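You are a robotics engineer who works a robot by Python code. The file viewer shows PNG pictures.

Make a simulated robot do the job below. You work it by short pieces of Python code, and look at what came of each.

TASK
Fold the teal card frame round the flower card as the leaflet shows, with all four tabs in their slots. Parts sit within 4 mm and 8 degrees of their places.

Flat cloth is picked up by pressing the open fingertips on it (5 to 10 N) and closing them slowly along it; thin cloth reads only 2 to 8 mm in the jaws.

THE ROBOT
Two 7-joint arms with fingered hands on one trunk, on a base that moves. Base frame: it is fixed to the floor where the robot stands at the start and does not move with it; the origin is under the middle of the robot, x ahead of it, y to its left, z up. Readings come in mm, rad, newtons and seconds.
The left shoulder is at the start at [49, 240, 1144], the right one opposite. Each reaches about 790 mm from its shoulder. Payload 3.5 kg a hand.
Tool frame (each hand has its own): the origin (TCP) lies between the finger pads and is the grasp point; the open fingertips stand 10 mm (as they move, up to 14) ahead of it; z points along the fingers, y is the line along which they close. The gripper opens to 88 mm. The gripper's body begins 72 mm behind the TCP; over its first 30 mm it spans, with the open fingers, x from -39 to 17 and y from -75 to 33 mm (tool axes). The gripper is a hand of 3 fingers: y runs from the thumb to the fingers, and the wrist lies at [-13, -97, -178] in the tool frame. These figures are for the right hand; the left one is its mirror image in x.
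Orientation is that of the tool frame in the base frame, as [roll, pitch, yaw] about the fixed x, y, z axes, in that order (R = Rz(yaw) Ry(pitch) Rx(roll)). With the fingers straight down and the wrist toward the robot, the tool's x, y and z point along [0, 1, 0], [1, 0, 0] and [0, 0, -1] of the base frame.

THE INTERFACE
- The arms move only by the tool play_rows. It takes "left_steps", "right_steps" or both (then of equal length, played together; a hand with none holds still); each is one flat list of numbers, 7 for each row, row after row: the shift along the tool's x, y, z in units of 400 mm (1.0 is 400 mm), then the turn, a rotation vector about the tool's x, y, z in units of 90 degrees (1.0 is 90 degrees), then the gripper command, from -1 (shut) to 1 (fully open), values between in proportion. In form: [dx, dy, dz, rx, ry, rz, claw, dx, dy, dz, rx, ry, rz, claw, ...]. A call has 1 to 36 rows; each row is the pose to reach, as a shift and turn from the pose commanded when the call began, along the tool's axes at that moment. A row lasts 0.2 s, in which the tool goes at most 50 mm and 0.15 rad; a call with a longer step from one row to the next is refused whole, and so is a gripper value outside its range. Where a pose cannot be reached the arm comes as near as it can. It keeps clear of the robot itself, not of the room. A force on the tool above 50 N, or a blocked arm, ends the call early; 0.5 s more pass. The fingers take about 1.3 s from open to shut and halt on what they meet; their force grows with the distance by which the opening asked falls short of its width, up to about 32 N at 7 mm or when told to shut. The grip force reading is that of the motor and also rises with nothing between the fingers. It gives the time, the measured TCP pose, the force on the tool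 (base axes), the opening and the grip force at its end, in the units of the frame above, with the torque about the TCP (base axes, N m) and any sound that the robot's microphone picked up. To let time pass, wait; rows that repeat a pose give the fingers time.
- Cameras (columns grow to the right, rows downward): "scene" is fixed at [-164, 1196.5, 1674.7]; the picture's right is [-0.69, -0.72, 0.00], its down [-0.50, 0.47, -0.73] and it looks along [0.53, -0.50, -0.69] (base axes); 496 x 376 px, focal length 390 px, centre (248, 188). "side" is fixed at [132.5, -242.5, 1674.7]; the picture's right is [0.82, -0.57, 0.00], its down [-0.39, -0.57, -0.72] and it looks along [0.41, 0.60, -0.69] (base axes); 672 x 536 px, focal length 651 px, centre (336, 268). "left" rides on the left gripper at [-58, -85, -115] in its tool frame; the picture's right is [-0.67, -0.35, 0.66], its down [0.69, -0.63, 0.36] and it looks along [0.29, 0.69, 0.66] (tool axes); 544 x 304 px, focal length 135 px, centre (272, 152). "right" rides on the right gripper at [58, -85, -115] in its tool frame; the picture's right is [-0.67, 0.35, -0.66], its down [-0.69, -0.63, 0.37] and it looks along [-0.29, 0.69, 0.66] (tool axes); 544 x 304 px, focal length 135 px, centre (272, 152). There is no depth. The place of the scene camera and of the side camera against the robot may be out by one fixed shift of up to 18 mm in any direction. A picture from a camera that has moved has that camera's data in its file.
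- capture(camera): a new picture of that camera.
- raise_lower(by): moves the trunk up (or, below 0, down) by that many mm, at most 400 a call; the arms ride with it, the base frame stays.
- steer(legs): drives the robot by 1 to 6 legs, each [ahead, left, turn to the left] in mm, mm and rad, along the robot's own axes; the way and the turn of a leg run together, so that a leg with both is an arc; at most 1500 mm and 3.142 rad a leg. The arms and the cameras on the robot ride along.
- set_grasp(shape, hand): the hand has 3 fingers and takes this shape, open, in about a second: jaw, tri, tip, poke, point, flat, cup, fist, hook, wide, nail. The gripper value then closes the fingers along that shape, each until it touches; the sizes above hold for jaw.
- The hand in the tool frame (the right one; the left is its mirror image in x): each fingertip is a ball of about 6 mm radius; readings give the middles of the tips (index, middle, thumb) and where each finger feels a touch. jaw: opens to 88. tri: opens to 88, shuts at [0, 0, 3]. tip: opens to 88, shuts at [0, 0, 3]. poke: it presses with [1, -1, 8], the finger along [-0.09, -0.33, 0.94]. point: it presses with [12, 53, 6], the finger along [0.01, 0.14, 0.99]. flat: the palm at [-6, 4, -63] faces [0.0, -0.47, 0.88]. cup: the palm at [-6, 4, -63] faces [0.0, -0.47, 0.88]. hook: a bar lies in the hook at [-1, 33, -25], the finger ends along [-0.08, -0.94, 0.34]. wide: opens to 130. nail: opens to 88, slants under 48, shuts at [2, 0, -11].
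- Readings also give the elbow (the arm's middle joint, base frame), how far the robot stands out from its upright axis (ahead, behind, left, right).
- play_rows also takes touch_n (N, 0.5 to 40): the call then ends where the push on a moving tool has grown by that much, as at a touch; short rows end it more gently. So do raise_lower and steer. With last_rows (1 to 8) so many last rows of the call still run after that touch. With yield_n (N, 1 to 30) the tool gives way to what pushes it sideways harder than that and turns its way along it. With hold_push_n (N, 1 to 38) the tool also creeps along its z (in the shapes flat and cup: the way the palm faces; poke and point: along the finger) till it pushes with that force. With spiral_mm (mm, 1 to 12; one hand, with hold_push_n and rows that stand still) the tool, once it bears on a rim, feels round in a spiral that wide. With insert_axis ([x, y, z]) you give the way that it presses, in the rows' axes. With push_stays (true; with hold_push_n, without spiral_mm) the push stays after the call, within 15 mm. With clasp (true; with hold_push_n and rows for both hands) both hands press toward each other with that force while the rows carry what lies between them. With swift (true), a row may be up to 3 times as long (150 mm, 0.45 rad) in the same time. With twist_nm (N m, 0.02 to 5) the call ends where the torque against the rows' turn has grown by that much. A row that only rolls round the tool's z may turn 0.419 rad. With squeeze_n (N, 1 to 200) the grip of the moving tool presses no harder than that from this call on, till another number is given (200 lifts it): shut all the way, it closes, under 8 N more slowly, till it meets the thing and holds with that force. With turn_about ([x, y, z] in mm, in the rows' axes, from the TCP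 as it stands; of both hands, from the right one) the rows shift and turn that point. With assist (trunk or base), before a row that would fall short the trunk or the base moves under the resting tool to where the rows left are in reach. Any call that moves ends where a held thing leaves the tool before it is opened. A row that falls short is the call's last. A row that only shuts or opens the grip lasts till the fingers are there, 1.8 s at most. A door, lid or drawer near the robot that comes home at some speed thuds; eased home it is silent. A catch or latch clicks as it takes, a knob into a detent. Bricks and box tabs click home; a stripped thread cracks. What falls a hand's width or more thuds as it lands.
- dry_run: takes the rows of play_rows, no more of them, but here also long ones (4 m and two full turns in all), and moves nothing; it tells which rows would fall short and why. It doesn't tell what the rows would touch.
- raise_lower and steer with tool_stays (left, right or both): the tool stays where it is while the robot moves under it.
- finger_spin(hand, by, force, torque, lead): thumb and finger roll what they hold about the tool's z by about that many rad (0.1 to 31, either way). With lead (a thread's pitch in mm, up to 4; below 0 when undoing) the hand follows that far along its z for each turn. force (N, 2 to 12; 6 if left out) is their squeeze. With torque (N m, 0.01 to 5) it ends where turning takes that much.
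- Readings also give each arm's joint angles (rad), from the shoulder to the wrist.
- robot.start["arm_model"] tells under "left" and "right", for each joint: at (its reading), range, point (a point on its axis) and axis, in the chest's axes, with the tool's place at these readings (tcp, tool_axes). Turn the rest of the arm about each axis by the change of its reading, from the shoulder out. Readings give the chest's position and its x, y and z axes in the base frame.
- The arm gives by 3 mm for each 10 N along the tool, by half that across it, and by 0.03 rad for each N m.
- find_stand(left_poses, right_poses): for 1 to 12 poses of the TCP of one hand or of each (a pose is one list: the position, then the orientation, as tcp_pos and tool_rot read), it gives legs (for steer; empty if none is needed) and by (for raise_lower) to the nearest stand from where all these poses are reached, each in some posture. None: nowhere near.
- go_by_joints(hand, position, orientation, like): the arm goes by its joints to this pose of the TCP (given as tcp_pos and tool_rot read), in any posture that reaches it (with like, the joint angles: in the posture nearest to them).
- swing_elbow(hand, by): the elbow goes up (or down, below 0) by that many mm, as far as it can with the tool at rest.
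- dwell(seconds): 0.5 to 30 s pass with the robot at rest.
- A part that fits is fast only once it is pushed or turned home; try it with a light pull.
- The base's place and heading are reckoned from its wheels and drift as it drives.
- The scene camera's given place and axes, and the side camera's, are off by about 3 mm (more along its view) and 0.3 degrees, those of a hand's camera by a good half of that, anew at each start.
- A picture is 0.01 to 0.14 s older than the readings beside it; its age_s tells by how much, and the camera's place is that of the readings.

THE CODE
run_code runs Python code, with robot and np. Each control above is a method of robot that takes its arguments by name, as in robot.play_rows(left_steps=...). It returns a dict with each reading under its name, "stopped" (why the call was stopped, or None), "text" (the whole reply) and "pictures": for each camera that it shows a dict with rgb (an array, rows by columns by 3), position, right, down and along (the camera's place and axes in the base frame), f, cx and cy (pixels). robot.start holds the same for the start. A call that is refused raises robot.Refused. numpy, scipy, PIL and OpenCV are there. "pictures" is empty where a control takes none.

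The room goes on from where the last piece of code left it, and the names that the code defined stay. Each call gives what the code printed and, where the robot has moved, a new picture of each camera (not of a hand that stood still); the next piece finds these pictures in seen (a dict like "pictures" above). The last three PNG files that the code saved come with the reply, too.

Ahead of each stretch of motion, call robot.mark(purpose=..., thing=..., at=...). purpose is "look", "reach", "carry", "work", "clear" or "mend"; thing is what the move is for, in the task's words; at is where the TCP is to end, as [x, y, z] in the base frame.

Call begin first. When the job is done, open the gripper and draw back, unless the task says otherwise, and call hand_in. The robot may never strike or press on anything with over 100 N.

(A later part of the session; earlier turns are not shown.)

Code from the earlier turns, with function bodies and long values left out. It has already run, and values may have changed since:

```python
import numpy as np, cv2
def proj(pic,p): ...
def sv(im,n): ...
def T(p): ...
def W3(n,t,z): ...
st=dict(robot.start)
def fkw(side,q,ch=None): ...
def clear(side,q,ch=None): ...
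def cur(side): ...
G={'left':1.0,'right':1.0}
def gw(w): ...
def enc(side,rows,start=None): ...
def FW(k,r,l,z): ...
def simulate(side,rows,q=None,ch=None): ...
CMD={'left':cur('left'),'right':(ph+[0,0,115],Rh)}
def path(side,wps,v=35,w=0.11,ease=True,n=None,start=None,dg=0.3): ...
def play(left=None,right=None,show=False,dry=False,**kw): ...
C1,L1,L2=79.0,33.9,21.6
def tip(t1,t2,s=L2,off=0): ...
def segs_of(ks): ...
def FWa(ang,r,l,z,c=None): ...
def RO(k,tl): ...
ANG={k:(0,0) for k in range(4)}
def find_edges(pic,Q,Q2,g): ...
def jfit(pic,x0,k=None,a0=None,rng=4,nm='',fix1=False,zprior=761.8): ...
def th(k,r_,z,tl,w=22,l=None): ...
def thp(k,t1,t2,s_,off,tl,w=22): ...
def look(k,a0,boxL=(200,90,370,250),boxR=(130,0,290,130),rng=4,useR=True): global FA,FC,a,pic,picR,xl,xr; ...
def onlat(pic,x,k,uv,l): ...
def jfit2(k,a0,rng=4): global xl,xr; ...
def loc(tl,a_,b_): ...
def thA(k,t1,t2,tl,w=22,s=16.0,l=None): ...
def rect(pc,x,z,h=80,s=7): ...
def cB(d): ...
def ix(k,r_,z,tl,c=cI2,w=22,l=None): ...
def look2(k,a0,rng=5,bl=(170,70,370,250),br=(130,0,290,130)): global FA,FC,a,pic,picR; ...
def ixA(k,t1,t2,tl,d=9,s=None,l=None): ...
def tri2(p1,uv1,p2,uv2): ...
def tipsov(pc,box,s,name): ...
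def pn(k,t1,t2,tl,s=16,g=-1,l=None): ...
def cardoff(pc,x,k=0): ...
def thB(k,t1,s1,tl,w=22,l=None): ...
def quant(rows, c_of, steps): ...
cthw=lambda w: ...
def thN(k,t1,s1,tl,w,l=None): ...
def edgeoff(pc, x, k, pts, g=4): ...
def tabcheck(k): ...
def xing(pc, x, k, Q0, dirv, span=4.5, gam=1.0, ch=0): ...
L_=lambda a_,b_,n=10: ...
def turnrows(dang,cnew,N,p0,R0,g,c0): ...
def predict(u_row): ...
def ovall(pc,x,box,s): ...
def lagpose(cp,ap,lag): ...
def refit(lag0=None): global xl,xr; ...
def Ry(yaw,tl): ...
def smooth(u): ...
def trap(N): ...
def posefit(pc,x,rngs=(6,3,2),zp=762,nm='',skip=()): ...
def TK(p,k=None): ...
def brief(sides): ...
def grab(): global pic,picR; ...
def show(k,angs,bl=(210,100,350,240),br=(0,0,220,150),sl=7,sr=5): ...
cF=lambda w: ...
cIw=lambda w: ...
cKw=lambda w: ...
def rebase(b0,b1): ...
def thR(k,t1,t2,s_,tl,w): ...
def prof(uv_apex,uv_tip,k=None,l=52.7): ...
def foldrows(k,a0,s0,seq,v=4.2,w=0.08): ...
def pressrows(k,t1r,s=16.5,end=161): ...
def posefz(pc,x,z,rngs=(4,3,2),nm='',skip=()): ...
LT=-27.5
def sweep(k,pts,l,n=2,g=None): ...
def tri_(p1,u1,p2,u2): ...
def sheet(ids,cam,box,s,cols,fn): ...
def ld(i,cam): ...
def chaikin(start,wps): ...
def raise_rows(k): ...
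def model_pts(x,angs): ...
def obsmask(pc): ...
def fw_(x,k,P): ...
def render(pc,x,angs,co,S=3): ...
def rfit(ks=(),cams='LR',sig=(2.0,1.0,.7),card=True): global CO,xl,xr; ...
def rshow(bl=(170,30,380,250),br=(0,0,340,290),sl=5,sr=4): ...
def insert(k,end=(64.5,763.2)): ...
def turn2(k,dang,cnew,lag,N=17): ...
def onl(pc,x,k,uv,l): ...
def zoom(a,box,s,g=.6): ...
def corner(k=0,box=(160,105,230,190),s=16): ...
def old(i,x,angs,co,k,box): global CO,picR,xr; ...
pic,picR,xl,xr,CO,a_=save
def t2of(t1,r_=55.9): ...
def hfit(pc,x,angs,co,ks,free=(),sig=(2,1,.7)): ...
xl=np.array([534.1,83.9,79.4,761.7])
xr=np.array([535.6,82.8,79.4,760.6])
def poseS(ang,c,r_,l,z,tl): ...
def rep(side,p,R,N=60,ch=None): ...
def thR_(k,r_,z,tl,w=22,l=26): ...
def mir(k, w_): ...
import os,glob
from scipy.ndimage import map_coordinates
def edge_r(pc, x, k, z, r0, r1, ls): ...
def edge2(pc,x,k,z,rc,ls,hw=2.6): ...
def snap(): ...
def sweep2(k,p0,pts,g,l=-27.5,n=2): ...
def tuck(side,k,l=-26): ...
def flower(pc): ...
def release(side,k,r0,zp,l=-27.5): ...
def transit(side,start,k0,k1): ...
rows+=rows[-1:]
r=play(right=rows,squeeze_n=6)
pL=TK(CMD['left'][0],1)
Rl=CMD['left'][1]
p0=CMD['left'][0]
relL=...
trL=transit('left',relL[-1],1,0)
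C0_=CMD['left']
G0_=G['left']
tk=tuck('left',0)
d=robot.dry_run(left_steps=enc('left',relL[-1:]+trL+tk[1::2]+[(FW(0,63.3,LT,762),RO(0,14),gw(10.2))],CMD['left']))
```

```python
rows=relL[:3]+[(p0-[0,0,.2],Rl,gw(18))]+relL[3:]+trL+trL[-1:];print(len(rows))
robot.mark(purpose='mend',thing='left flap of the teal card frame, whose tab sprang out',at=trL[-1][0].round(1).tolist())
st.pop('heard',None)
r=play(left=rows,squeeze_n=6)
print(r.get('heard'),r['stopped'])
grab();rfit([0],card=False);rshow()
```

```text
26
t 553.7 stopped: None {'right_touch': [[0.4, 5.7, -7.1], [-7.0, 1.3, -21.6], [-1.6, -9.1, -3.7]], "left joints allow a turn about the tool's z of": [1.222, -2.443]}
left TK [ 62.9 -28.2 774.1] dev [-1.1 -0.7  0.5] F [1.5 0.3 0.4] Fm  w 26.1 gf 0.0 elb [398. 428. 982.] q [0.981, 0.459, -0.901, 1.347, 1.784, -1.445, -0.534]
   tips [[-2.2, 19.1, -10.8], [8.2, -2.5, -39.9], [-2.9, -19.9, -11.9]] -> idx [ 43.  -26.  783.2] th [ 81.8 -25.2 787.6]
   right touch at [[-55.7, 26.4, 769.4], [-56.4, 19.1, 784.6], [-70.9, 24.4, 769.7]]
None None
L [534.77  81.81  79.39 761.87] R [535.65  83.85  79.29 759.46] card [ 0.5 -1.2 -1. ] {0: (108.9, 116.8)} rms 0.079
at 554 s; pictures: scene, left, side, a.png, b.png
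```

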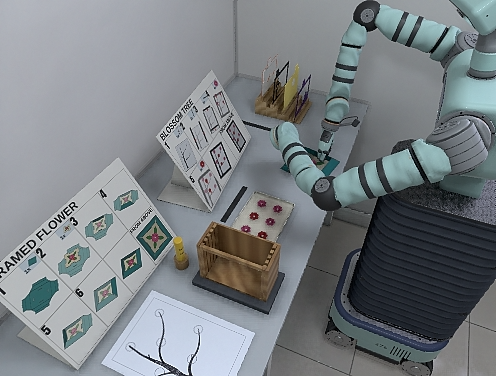

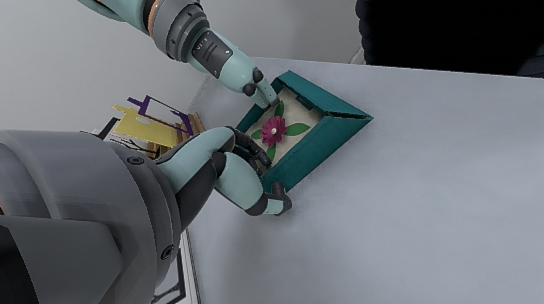

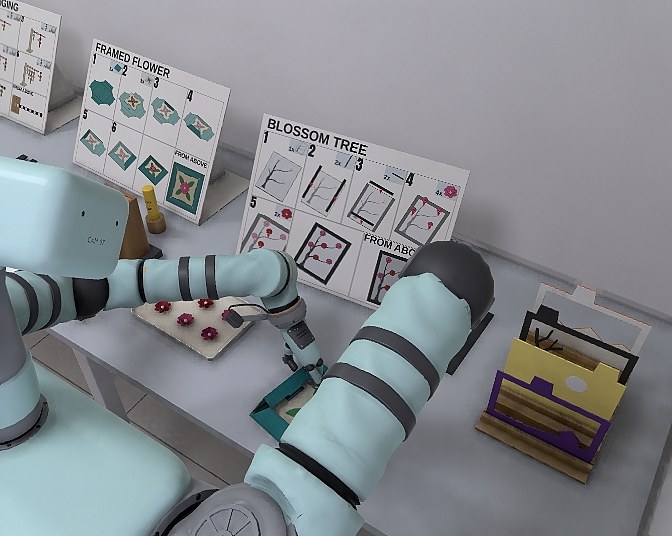

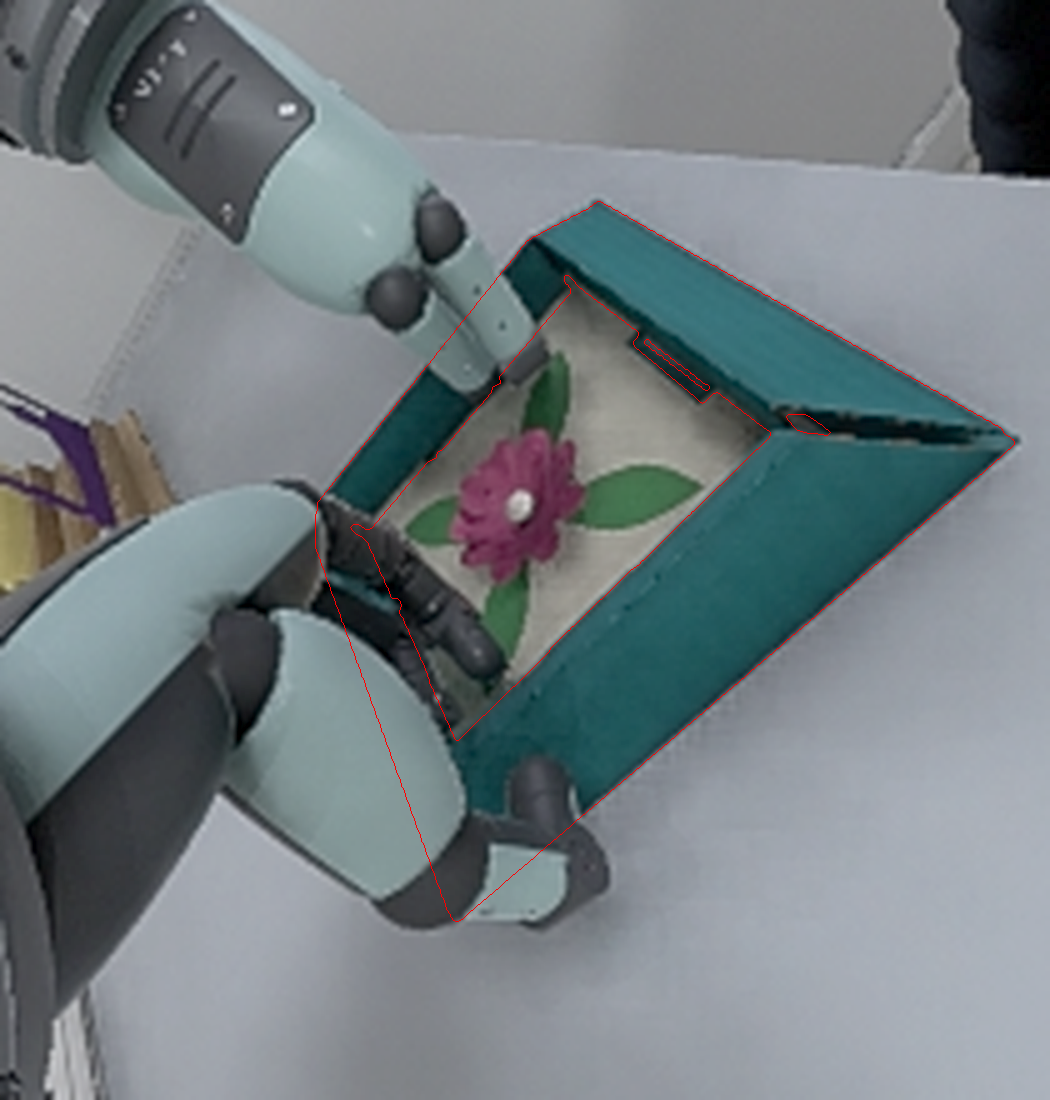

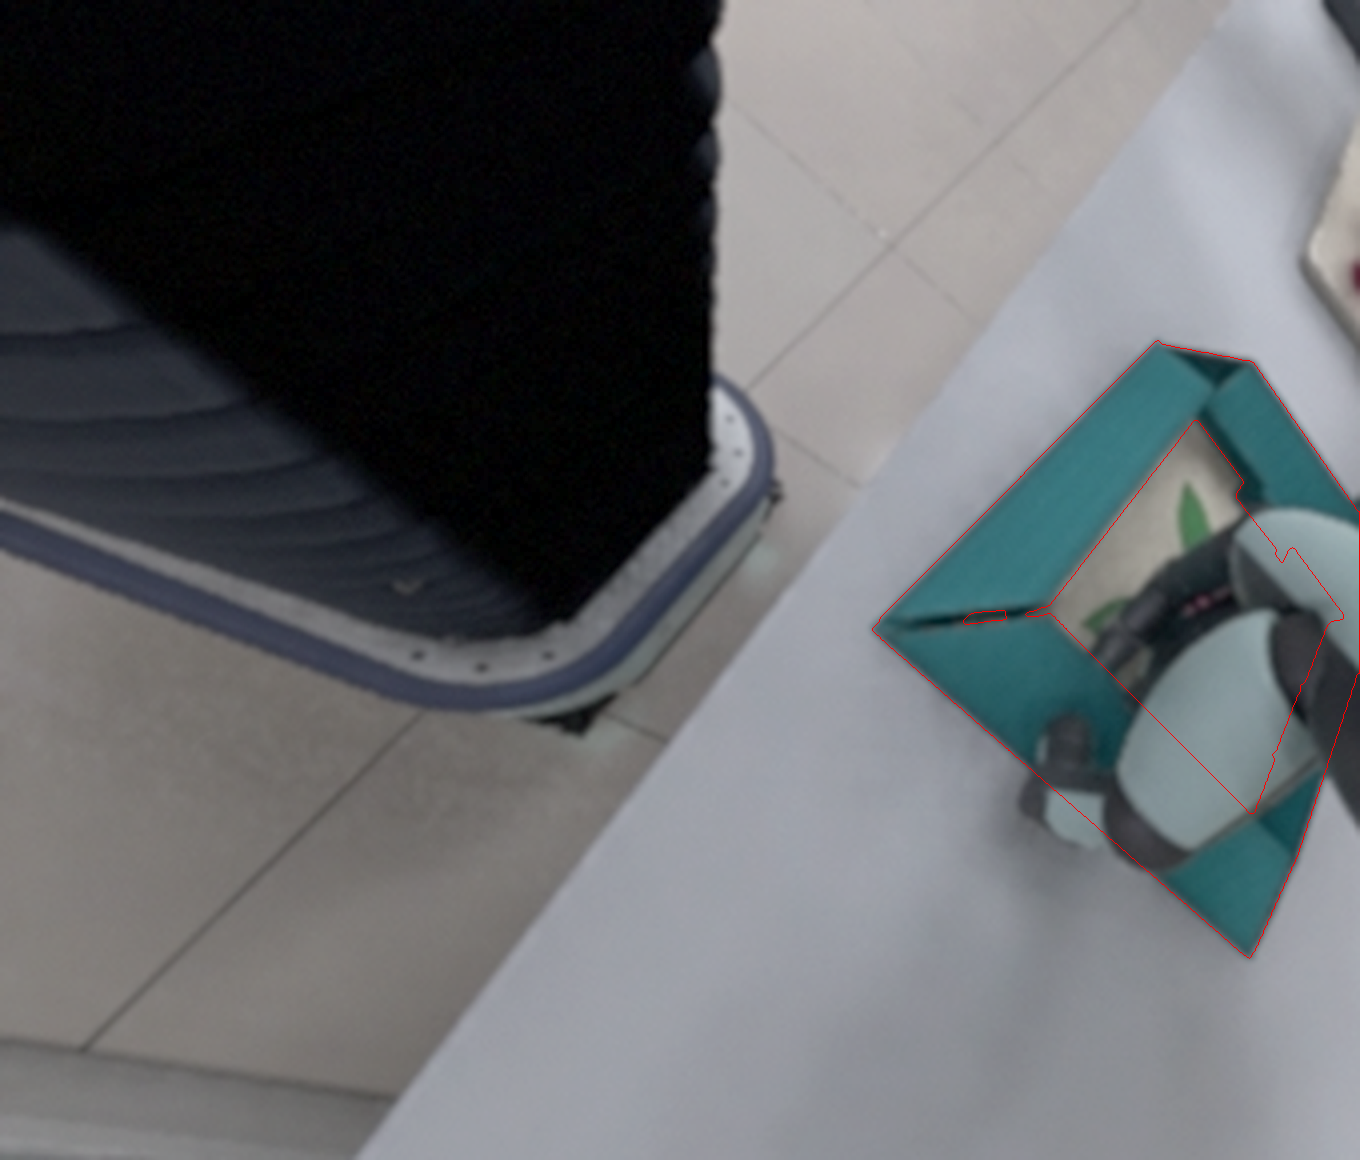

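```python
FC=np.array([535.0,83.4]);FA=79.35;K=0
rows=tuck('left',0)
robot.mark(purpose='mend',thing='left tab of the teal card frame into its slot',at=FW(0,63.6,LT,762).round(1).tolist())
st.pop('heard',None)
r=play(left=rows,squeeze_n=6)
print(r.get('heard'),r['stopped'])
if r.get('heard')=='click' and r['stopped'] is None:
    press=sweep2(0,CMD['left'][0],[(63.6,762.2)],gw(10.2),n=3);press+=press[-1:]
    r=play(left=press,squeeze_n=6);print(r.get('heard'),r['stopped'])
grab();ANG[0]=(130,133);rfit([0],card=False);sv(zoom(pic['rgb'],(200,50,380,200),6),'a.png');sv(zoom(picR['rgb'],(260,65,345,150),12),'b.png')
```

```text
t 557.4 stopped: None {'left_touch': [[2.3, 7.9, -4.4], None, [2.0, -7.4, -4.3]], 'right_touch': [[-0.5, 5.0, -6.8], [-8.1, 1.2, -22.6], [-1.5, -9.5, -4.2]], "left joints allow a turn about the tool's z of": [1.047, -2.094]}
left TK [ 62.5 -27.4 767.6] dev [-0.7  0.1  1.3] F [-1.4 -1.   1.9] Fm  w 10.5 gf 0.1 elb [411. 406. 989.] q [1.049, 0.421, -0.993, 1.332, 1.703, -1.503, -0.396]
   tips [[-2.7, 11.6, -9.7], [8.2, -2.5, -39.9], [-2.1, -11.9, -10.7]] -> idx [ 48.9 -24.7 774.2] th [ 71.4 -25.2 780.9]
   left touch at [[53.7, -29.7, 770.0], '-', [68.6, -29.3, 773.6]]
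   right touch at [[-55.1, 26.4, 770.1], [-54.9, 18.9, 786.4], [-69.8, 25.4, 771.1]]
None None
L [534.58  80.46  78.83 760.87] R [536.35  81.44  78.68 759.15] card [ 0.5 -1.2 -1. ] {0: (131.5, 138.3)} rms 0.081
at 557 s; pictures: scene, left, side, a.png, b.png
```

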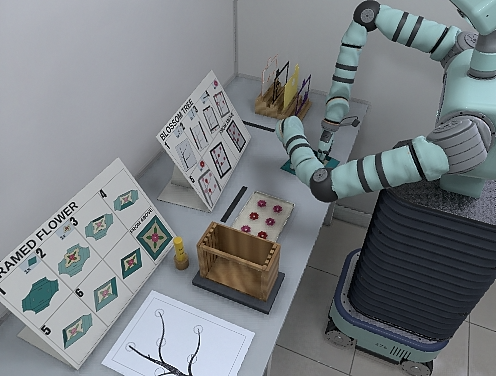

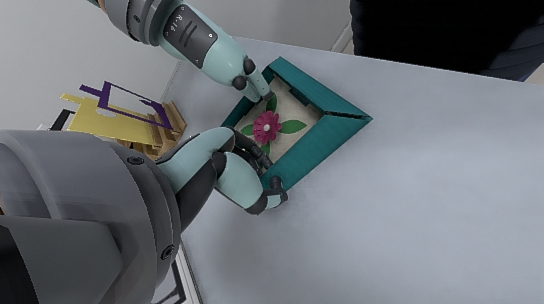

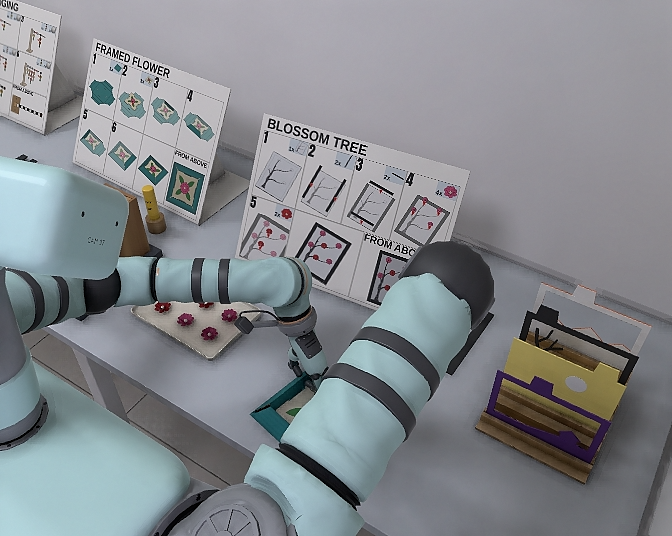

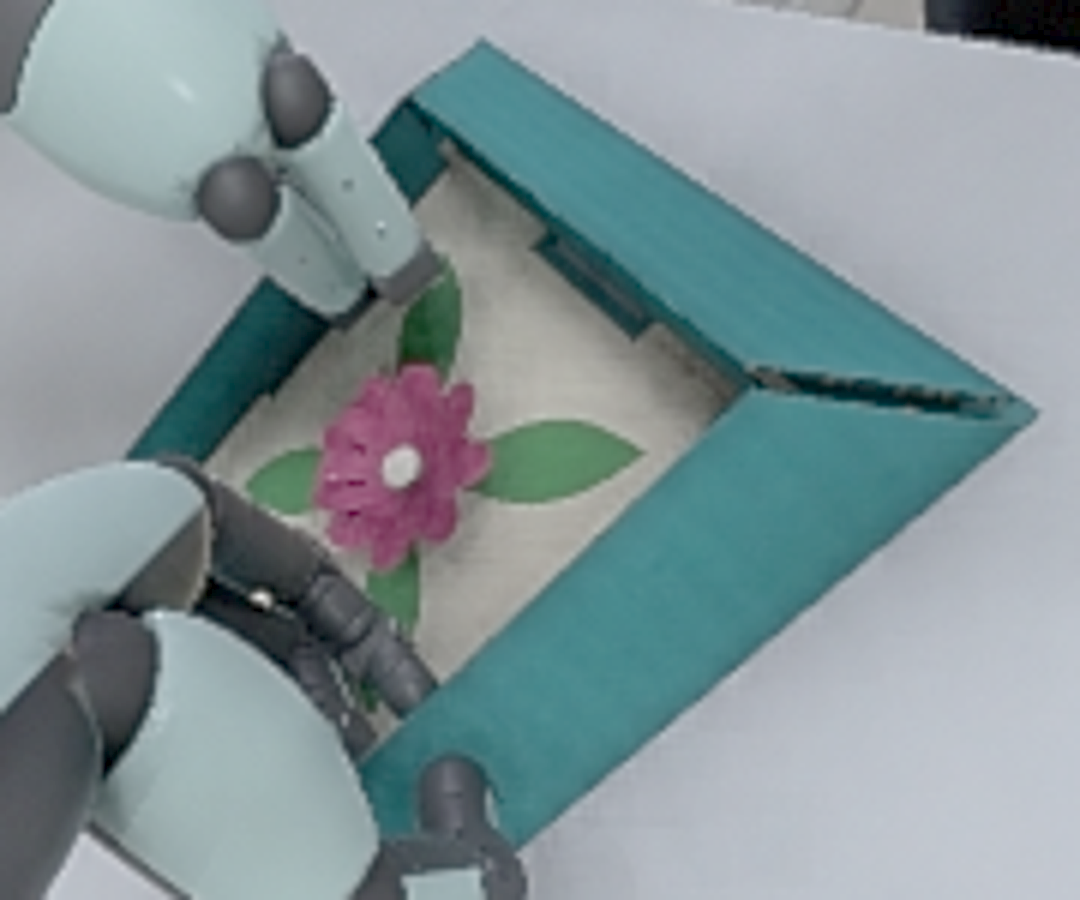

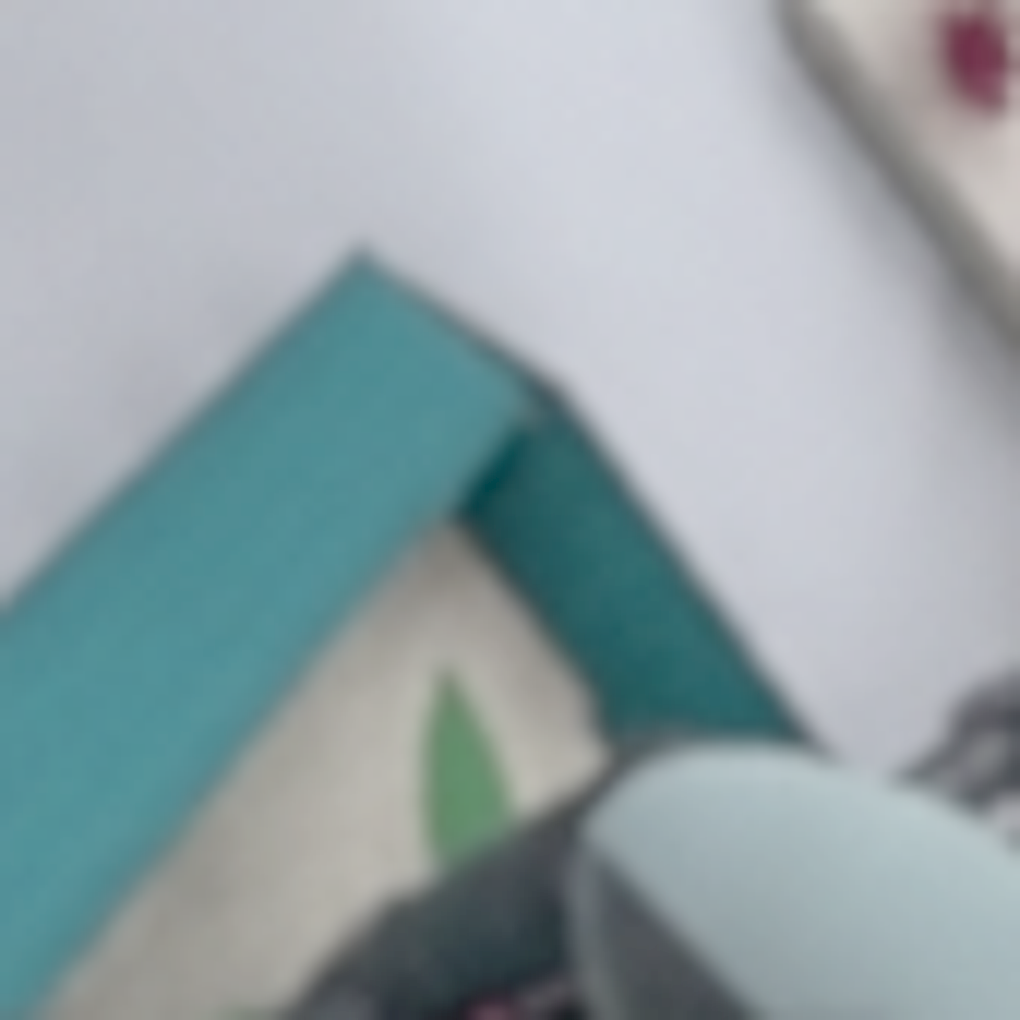

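```python
rows=sweep2(0,CMD['left'][0],[(62.7,764.3),(62.5,761.9)],gw(10.2),n=2);rows+=rows[-1:]
st.pop('heard',None)
r=play(left=rows,squeeze_n=6)
print(r.get('heard'),r['stopped']);brief(['right'])
grab();rfit([0],card=False);sv(zoom(pic['rgb'],(200,50,380,200),6),'a.png');sv(zoom(picR['rgb'],(260,65,345,150),12),'b.png')
```

```text
t 559.0 stopped: None {'left_touch': [[0.9, 6.9, -5.9], None, [0.0, -8.6, -6.7]], 'right_touch': [[0.6, 4.5, -8.4], [-7.7, 1.1, -21.8], [-1.2, -9.7, -4.3]], "left joints allow a turn about the tool's z of": [1.047, -2.094]}
left TK [ 61.8 -28.4 766.4] dev [-0.7 -0.9  4.5] F [2.7 0.2 9.3] Fm  w 12.8 gf 4.4 elb [410. 407. 990.] q [1.047, 0.415, -0.993, 1.319, 1.696, -1.496, -0.405]
   tips [[-1.8, 10.7, -10.9], [7.0, -2.7, -41.7], [-1.5, -12.9, -11.5]] -> idx [ 48.8 -26.7 774.4] th [ 71.5 -26.8 780.7]
   left touch at [[53.7, -29.4, 770.4], '-', [68.5, -28.4, 775.0]]
   right touch at [[-55.2, 27.5, 771.6], [-55.2, 19.3, 785.5], [-70.0, 25.7, 771.2]]
None None
right TK [-61.6  26.8 764.6] dev [-0.9 -0.2  2. ] F [-1.  -0.3  7.6] Fm  w 10.2 gf 0.3 elb [ 469. -121. 1229.] q [1.963, 0.49, -2.52, 1.862, -0.401, -0.101, 2.232]
   tips [[2.5, 10.2, -11.0], [-7.1, -4.4, -40.7], [1.0, -14.0, -10.6]] -> idx [-49.   29.4 772.7] th [-72.6  27.9 778.3]
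L [535.42  81.35  78.77 759.85] R [536.4   81.45  78.68 759.25] card [ 0.5 -1.2 -1. ] {0: (133.3, 140.0)} rms 0.083
at 559 s; pictures: scene, side, a.png, b.png
```

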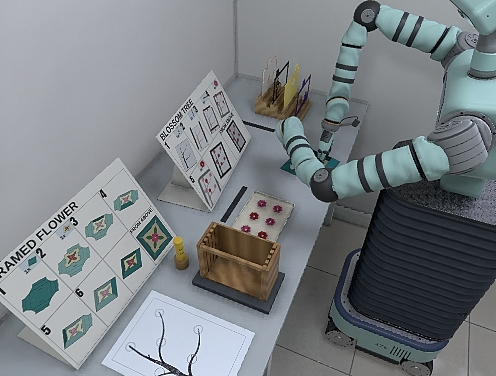

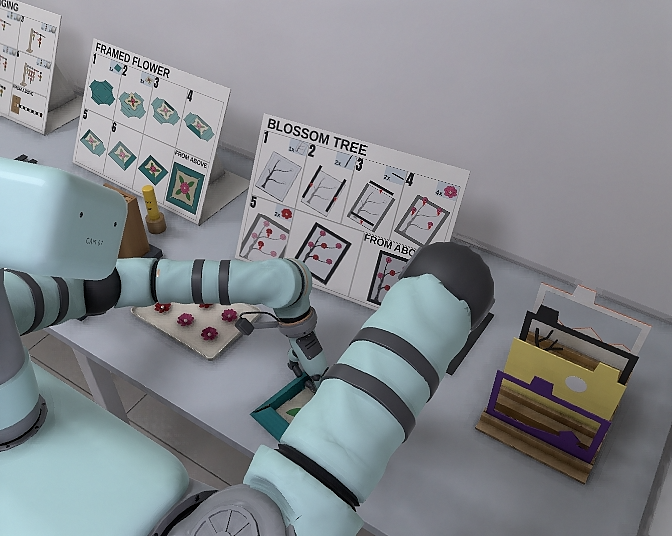

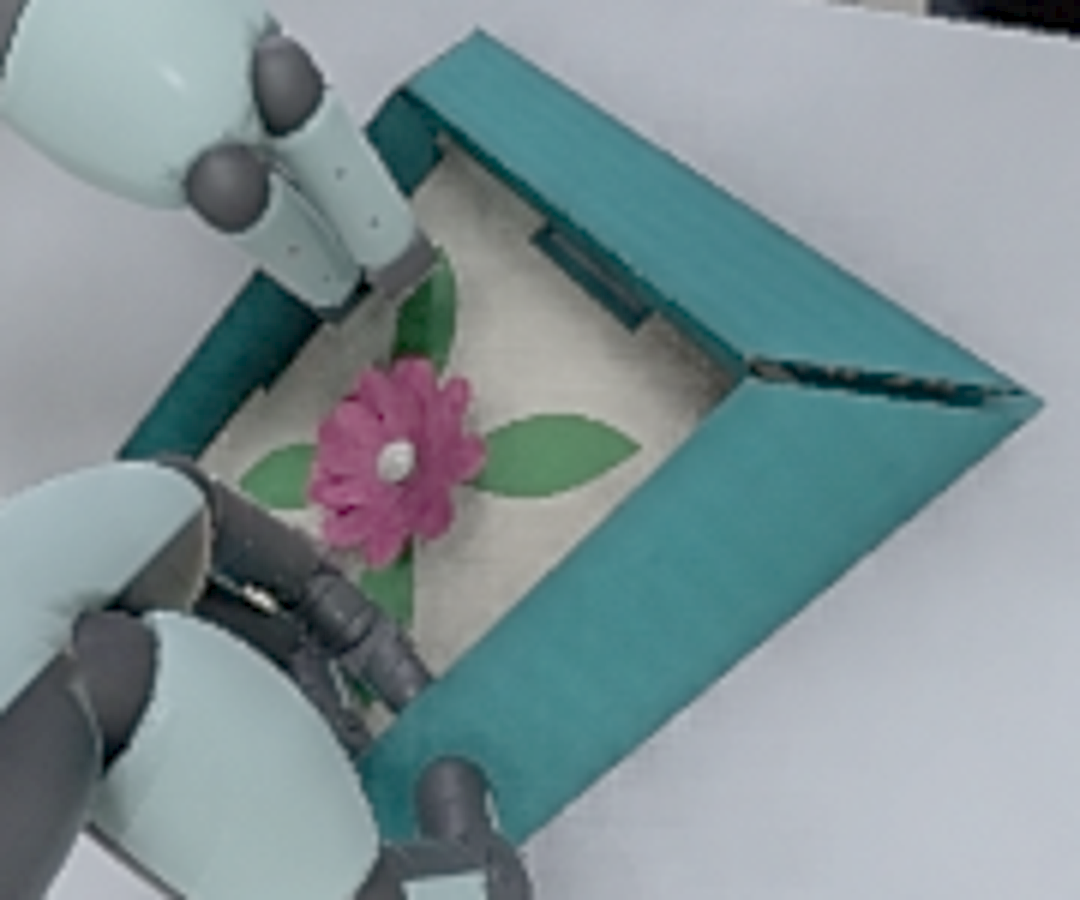

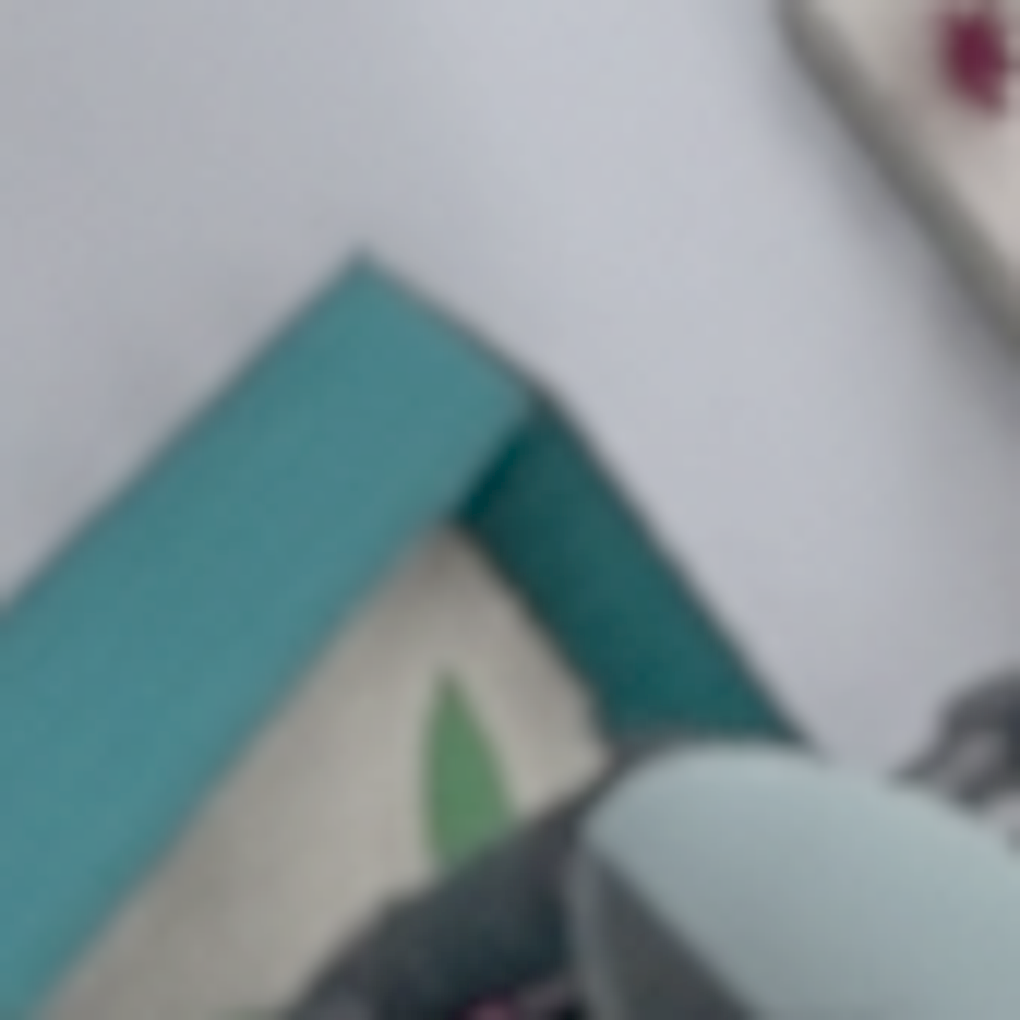

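```python
fs=sorted(glob.glob('pics/*'));idR=sorted({os.path.basename(f).split('_')[0] for f in fs if 'right' in f});print(idR[-16:])
def edge3(pc,x,k,z,rc,ls,hw=4.):
    im=pc['rgb'].astype(float);out=[]
    for l_ in ls:
        c=rc
        for it in range(4):
            rs=c+np.arange(-hw-1,hw+1.01,.1)
            uv=proj(pc,fw_(x,k,[(r_,l_,z) for r_ in rs]));v=map_coordinates(im[...,0],[uv[:,1],uv[:,0]],order=3)
            a,b=v[:10].mean(),v[-10:].mean();u=(v-a)/(b-a)
            c=rs[-1]+.05-np.clip(u,-.2,1.2).sum()*.1
        out.append(c)
    return np.round(out,1)
def ovl(pc,x,k,box,s=14):
    im=zoom(pc['rgb'],box,s)
    for an,col in [((135.5,136),(255,0,0)),((132,130),(255,255,0)),((132,143),(0,0,255))]:
        for s_ in (0,L2):
            a=tip(*an,s_,.8)
            for l_ in np.arange(0,53,4.):
                uv=(proj(pc,fw_(x,k,[(a[0],l_,a[1])]))[0]-box[:2]+.5)*s;cv2.circle(im,tuple(uv.astype(int)),2,col,-1)
    return im
box=(280,85,340,135)
ref=[i for i in idR if 709<=int(i)<=716];print(ref)
x3=np.array([536.27,86.11,79.57,759.73])
for i in ref+idR[-4:]:
    pc=ld(i,'right');x_,k_=(x3,1) if i in ref else (xr,0)
    print(i,'bottom',edge3(pc,x_,k_,762.4,56,np.arange(24,46,4.)),'top',edge3(pc,x_,k_,784,56,np.arange(14,46,6.)))
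sv(np.hstack([ovl(ld(ref[-1],'right'),x3,1,box),ovl(picR,xr,0,box)]),'a.png')
```

```text
['713', '716', '717', '720', '721', '724', '725', '728', '729', '731', '734', '735', '738', '739', '742', '743']
['710', '711', '713', '716']
710 bottom [58.3 58.3 57.9 58.2 57.6 57.5] top [56.5 56.6 56.7 57.  56.6 56.4]
711 bottom [58.3 58.1 58.  58.2 57.4 57.5] top [56.5 56.7 56.7 56.9 56.6 56.5]
713 bottom [58.2 58.3 58.  58.2 57.4 57.1] top [56.5 56.5 56.8 56.9 56.5 56.5]
716 bottom [57.3 57.7 57.2 57.4 56.9 56.2] top [55.4 55.5 55.5 55.4 55.6 55.4]
738 bottom [57.4 57.2 57.5 57.2 57.2 57.1] top [60.3 60.4 60.1 60.3 60.1 60.2]
739 bottom [57.4 57.4 57.7 57.5 57.5 57.2] top [60.2 60.2 60.  60.2 60.1 60.3]
742 bottom [56.9 57.  56.9 56.8 56.7 56.7] top [58.9 58.7 58.7 58.5 58.6 58.5]
743 bottom [57.  57.1 57.1 56.8 56.7 56.7] top [58.9 58.6 58.8 58.5 58.6 58.5]
at 559 s; pictures: a.png
```

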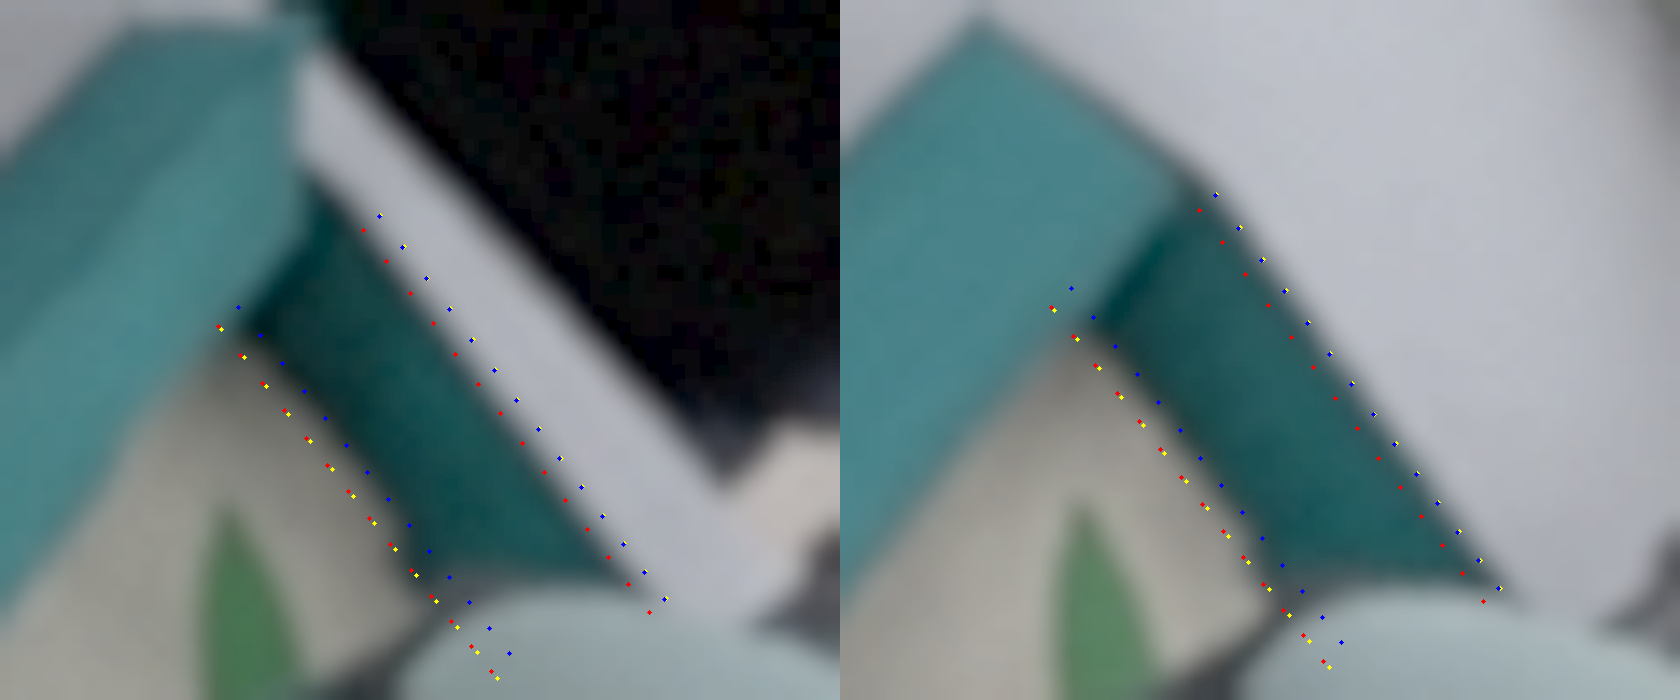

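```python
rows=sweep2(0,CMD['left'][0],[(63.6,764.6),(64.3,764.0),(63.9,762.0)],gw(10.2),n=2);rows+=rows[-1:]
st.pop('heard',None)
r=play(left=rows,squeeze_n=6)
print(r.get('heard'),r['stopped']);brief(['right'])
grab();rfit([0],card=False);sv(zoom(pic['rgb'],(200,50,380,200),6),'a.png');sv(ovl(picR,xr,0,box),'b.png')
print('bottom',edge3(picR,xr,0,762.4,56,np.arange(24,46,4.)),'top',edge3(picR,xr,0,784,56,np.arange(14,46,6.)))
```

```text
t 560.7 stopped: None {'left_touch': [[1.3, 5.2, -7.1], None, [1.1, -7.4, -6.0]], 'right_touch': [[0.0, 5.1, -7.5], [-7.3, 1.7, -22.2], [-2.3, -10.4, -3.5]], "left joints allow a turn about the tool's z of": [1.047, -2.094], 'heard': 'click'}
left TK [ 63.9 -27.7 764.7] dev [ 0.  -0.2  2.7] F [0.4 0.  4.8] Fm  w 11.3 gf 4.5 elb [411. 410. 986.] q [1.045, 0.417, -0.993, 1.319, 1.698, -1.496, -0.407]
   tips [[-2.7, 9.8, -11.3], [6.7, -2.7, -44.7], [-1.5, -11.8, -12.8]] -> idx [ 51.7 -25.  773.3] th [ 72.3 -26.1 780. ]
   left touch at [[57.2, -29.0, 770.3], '-', [69.7, -28.7, 772.3]]
   right touch at [[-54.8, 26.9, 770.7], [-54.5, 19.7, 785.9], [-70.8, 24.5, 770.7]]
click None
right TK [-61.6  26.8 764.7] dev [-0.9 -0.2  2.1] F [-0.1 -1.2  8. ] Fm  w 10.2 gf 0.6 elb [ 467. -122. 1231.] q [1.965, 0.49, -2.52, 1.866, -0.4, -0.103, 2.232]
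   tips [[2.5, 10.2, -11.0], [-7.1, -4.4, -40.7], [1.0, -14.0, -10.6]] -> idx [-49.   29.4 772.8] th [-72.6  27.9 778.4]
L [533.7   81.68  78.83 760.44] R [536.29  81.5   78.74 759.33] card [ 0.5 -1.2 -1. ] {0: (136.1, 145.7)} rms 0.081
bottom [57.6 57.8 57.8 57.6 57.8 57.3] top [55.7 56.  55.9 55.8 56.1 55.8]
at 561 s; pictures: scene, side, a.png, b.png
```

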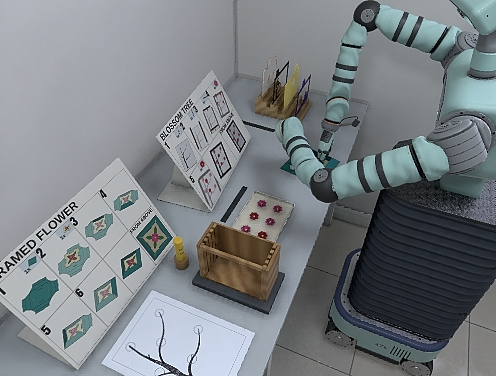

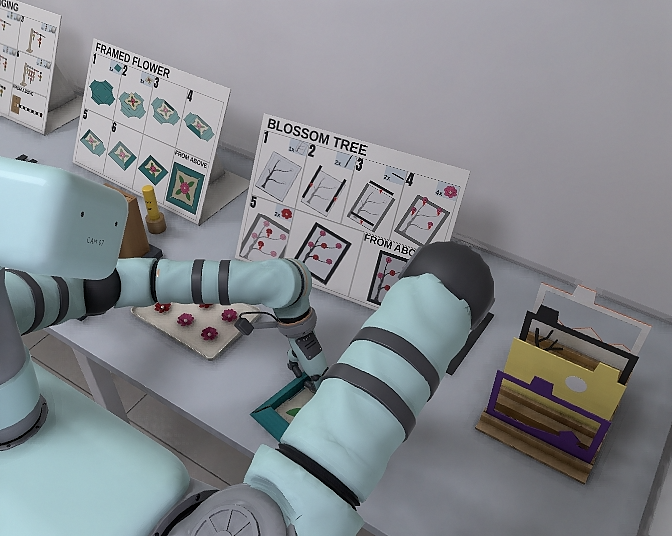

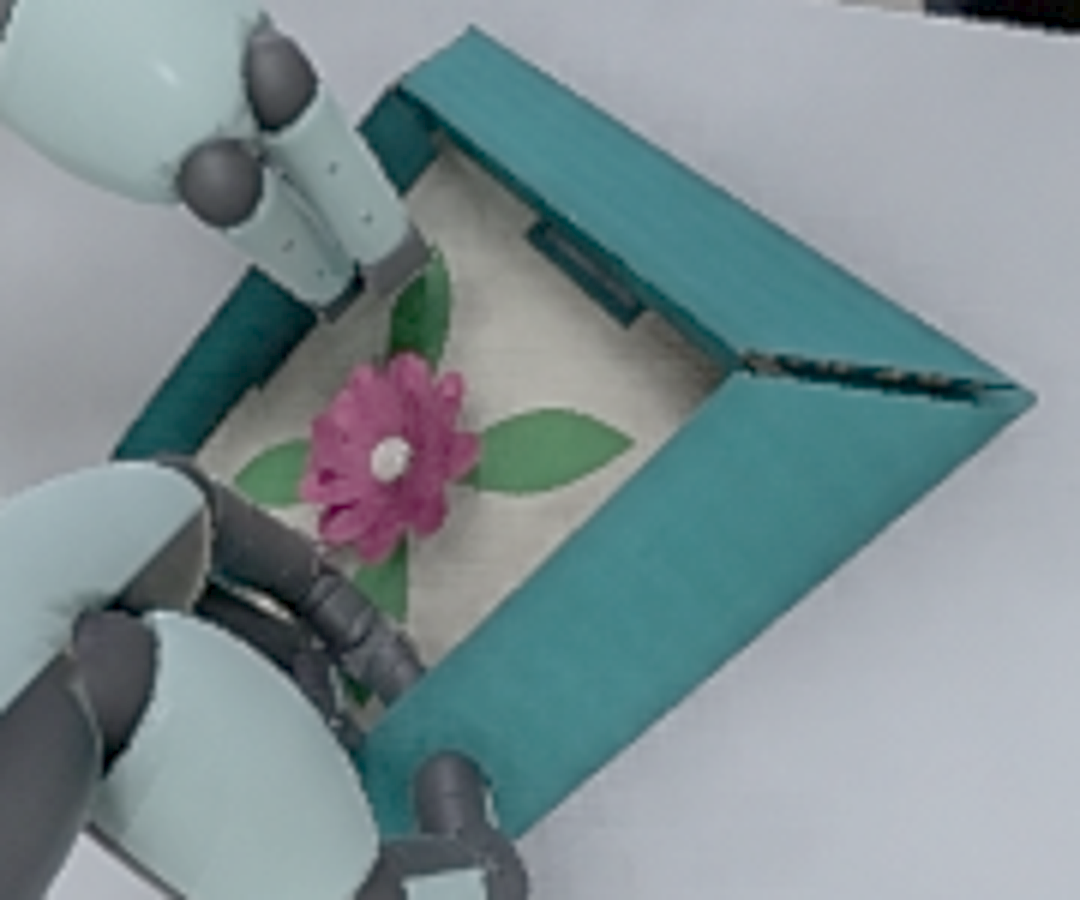

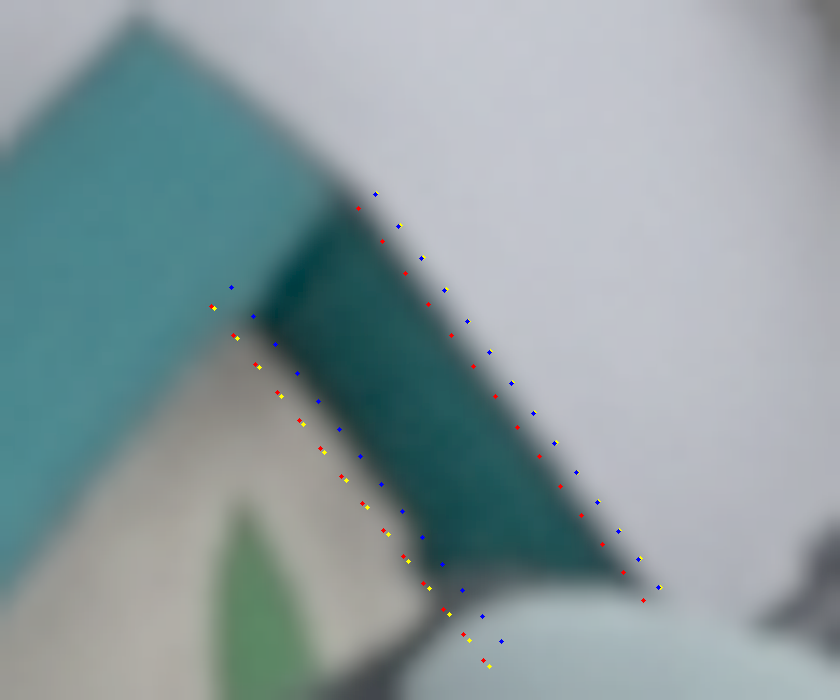

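```python
done=[0,1,2,3];ANG.update({0:(135.8,139),1:(135.5,139),2:(135.5,139),3:(135.5,139)})
rfit([1,2]);rshow()
FCk=FC.copy();FC=xl[:2].copy();FAk=FA;FA=xl[2]
im=pic['rgb'].astype(float)
def onzp(pc,uv,z):
    d=pc['along']*pc['f']+np.array(pc['right'])*(uv[0]-pc['cx'])+np.array(pc['down'])*(uv[1]-pc['cy']) if isinstance(pc['along'],np.ndarray) else np.array(pc['along'])*pc['f']+np.array(pc['right'])*(uv[0]-pc['cx'])+np.array(pc['down'])*(uv[1]-pc['cy'])
    p=np.array(pc['position']);return p+d*(z-p[2])/d[2]
for nm,uv in [('leaf tip near-left',(200+634/6-.5,50+441/6-.5)),('leaf tip far-right',(200+234/6-.5,50+484/6-.5)),('notch a',(200+526/6-.5,50+237/6-.5)),('notch b',(200+627/6-.5,50+328/6-.5))]:
    print(nm,TK(onzp(pic,uv,xl[3]+1.8),0).round(1))
FC=FCk;FA=FAk
def withdraw(side,k,out,up,push):
    p0,R0=CMD[side];g0=G[side]
    rows=[(p0-[0,0,push],R0,g0)]*2+[(p0-[0,0,push*.6],R0,gw(15)),(p0-[0,0,push*.2],R0,gw(18)),(p0+[0,0,1.5],R0,gw(20)),(p0+[0,0,5.5],R0,gw(22)),(p0+[0,0,13.],R0,gw(22)),(p0+[0,0,25.],R0,gw(22))]
    G0=G[side];G[side]=gw(22)
    wps=chaikin(rows[-1],[(p0+[0,0,60.],R0,gw(26)),(p0+out+[0,0,up],RO(k,4),1.0)])
    rows+=path(side,wps,v=25,w=.1,start=rows[-1][:2],n=8);G[side]=G0
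    return rows
wl=withdraw('left',0,W3(-10,75,0)-W3(0,0,0),105,1.5);wr=withdraw('right',2,W3(0,-80,0)-W3(0,0,0),105,.6)
for side,rows in (('left',wl),('right',wr)):
    for (p,R,g),(q,e) in list(zip(rows,simulate(side,rows)))[7:]:
        print(side,T(p).round(),round((g+1)*44),q.round(2),round(e,1),T(fkw(side,q)[2][3]).round(),clear(side,q))
d=robot.dry_run(left_steps=enc('left',wl,CMD['left']),right_steps=enc('right',wr,CMD['right']));print(d['text'])
```

```text
L [533.46  81.51  78.82 759.77] R [536.41  81.5   78.72 759.3 ] card [ 2.12 -3.48  3.15] {1: (132.2, 135.7), 2: (134.1, 144.9)} rms 0.07
leaf tip near-left [ 37.4  36.2 761.6]
leaf tip far-right [-39.  -40.7 761.6]
notch a [-18.1  50.7 761.6]
notch b [ 18.2  50.1 761.6]
left [574. 141. 787.] 22 [ 1.07  0.44 -0.98  1.36  1.74 -1.53 -0.37] 0.0 [416. 413. 998.] [401, 246, 206, 305]
left [574. 141. 795.] 23 [ 1.08  0.45 -0.98  1.38  1.76 -1.55 -0.35] 0.0 [ 418.  415. 1002.] [402, 249, 210, 309]
left [574. 143. 811.] 26 [ 1.1   0.48 -0.97  1.41  1.79 -1.57 -0.32] 0.0 [ 421.  420. 1010.] [403, 255, 219, 318]
left [572. 155. 828.] 38 [ 1.1   0.53 -0.95  1.48  1.84 -1.59 -0.31] 0.0 [ 419.  437. 1016.] [408, 262, 229, 328]
left [570. 170. 839.] 50 [ 1.08  0.59 -0.92  1.53  1.89 -1.59 -0.33] 0.0 [ 414.  454. 1018.] [413, 266, 237, 334]
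left [568. 185. 848.] 63 [ 1.05  0.64 -0.88  1.57  1.93 -1.59 -0.35] 0.0 [ 408.  471. 1020.] [420, 270, 243, 339]
left [566. 200. 858.] 75 [ 1.03  0.69 -0.85  1.6   1.98 -1.59 -0.38] 0.0 [ 401.  487. 1022.] [428, 274, 250, 344]
left [565. 211. 864.] 84 [ 1.01  0.73 -0.82  1.62  2.02 -1.59 -0.4 ] 0.0 [ 395.  497. 1023.] [434, 276, 254, 348]
left [564. 216. 867.] 88 [ 1.    0.75 -0.81  1.63  2.04 -1.59 -0.42] 0.0 [ 393.  502. 1024.] [437, 278, 257, 349]
right [497.  29. 788.] 22 [ 2.02  0.52 -2.51  1.9  -0.41 -0.05  2.23] 0.0 [ 463. -129. 1248.] [343, 185, 185, 262]
right [497.  29. 796.] 23 [ 2.04  0.54 -2.51  1.91 -0.41 -0.04  2.23] 0.0 [ 461. -130. 1256.] [350, 188, 187, 263]
right [497.  27. 812.] 26 [ 2.08  0.57 -2.51  1.94 -0.41 -0.02  2.23] 0.0 [ 456. -136. 1269.] [364, 194, 189, 264]
right [497.  13. 829.] 38 [ 2.1   0.66 -2.5   1.99 -0.45 -0.    2.19] 0.0 [ 449. -163. 1280.] [374, 194, 183, 261]
right [497.  -2. 840.] 50 [ 2.09  0.77 -2.49  2.03 -0.49  0.02  2.15] 0.0 [ 440. -194. 1283.] [381, 192, 175, 257]
right [497. -18. 849.] 62 [ 2.08  0.88 -2.48  2.06 -0.54  0.06  2.1 ] 0.0 [ 429. -225. 1284.] [387, 191, 167, 254]
right [497. -34. 858.] 75 [ 2.06  0.99 -2.46  2.08 -0.58  0.11  2.04] 0.0 [ 415. -255. 1282.] [393, 187, 160, 252]
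right [497. -46. 864.] 84 [ 2.05  1.07 -2.44  2.09 -0.61  0.15  2.  ] 0.0 [ 404. -276. 1279.] [398, 186, 156, 252]
right [497. -51. 868.] 88 [ 2.04  1.11 -2.43  2.09 -0.62  0.18  1.97] 0.0 [ 397. -285. 1278.] [401, 186, 154, 252]
every row is in reach
left fingertips at the last pose, as now bent (base frame): [[435.0, 408.0, 878.0], [441.0, 420.0, 913.0], [430.0, 429.0, 881.0]]
right fingertips at the last pose, as now bent (base frame): [[474.0, 156.0, 877.0], [485.0, 147.0, 909.0], [480.0, 133.0, 879.0]]
at 561 s; pictures: scene, side, a.png, b.png
```

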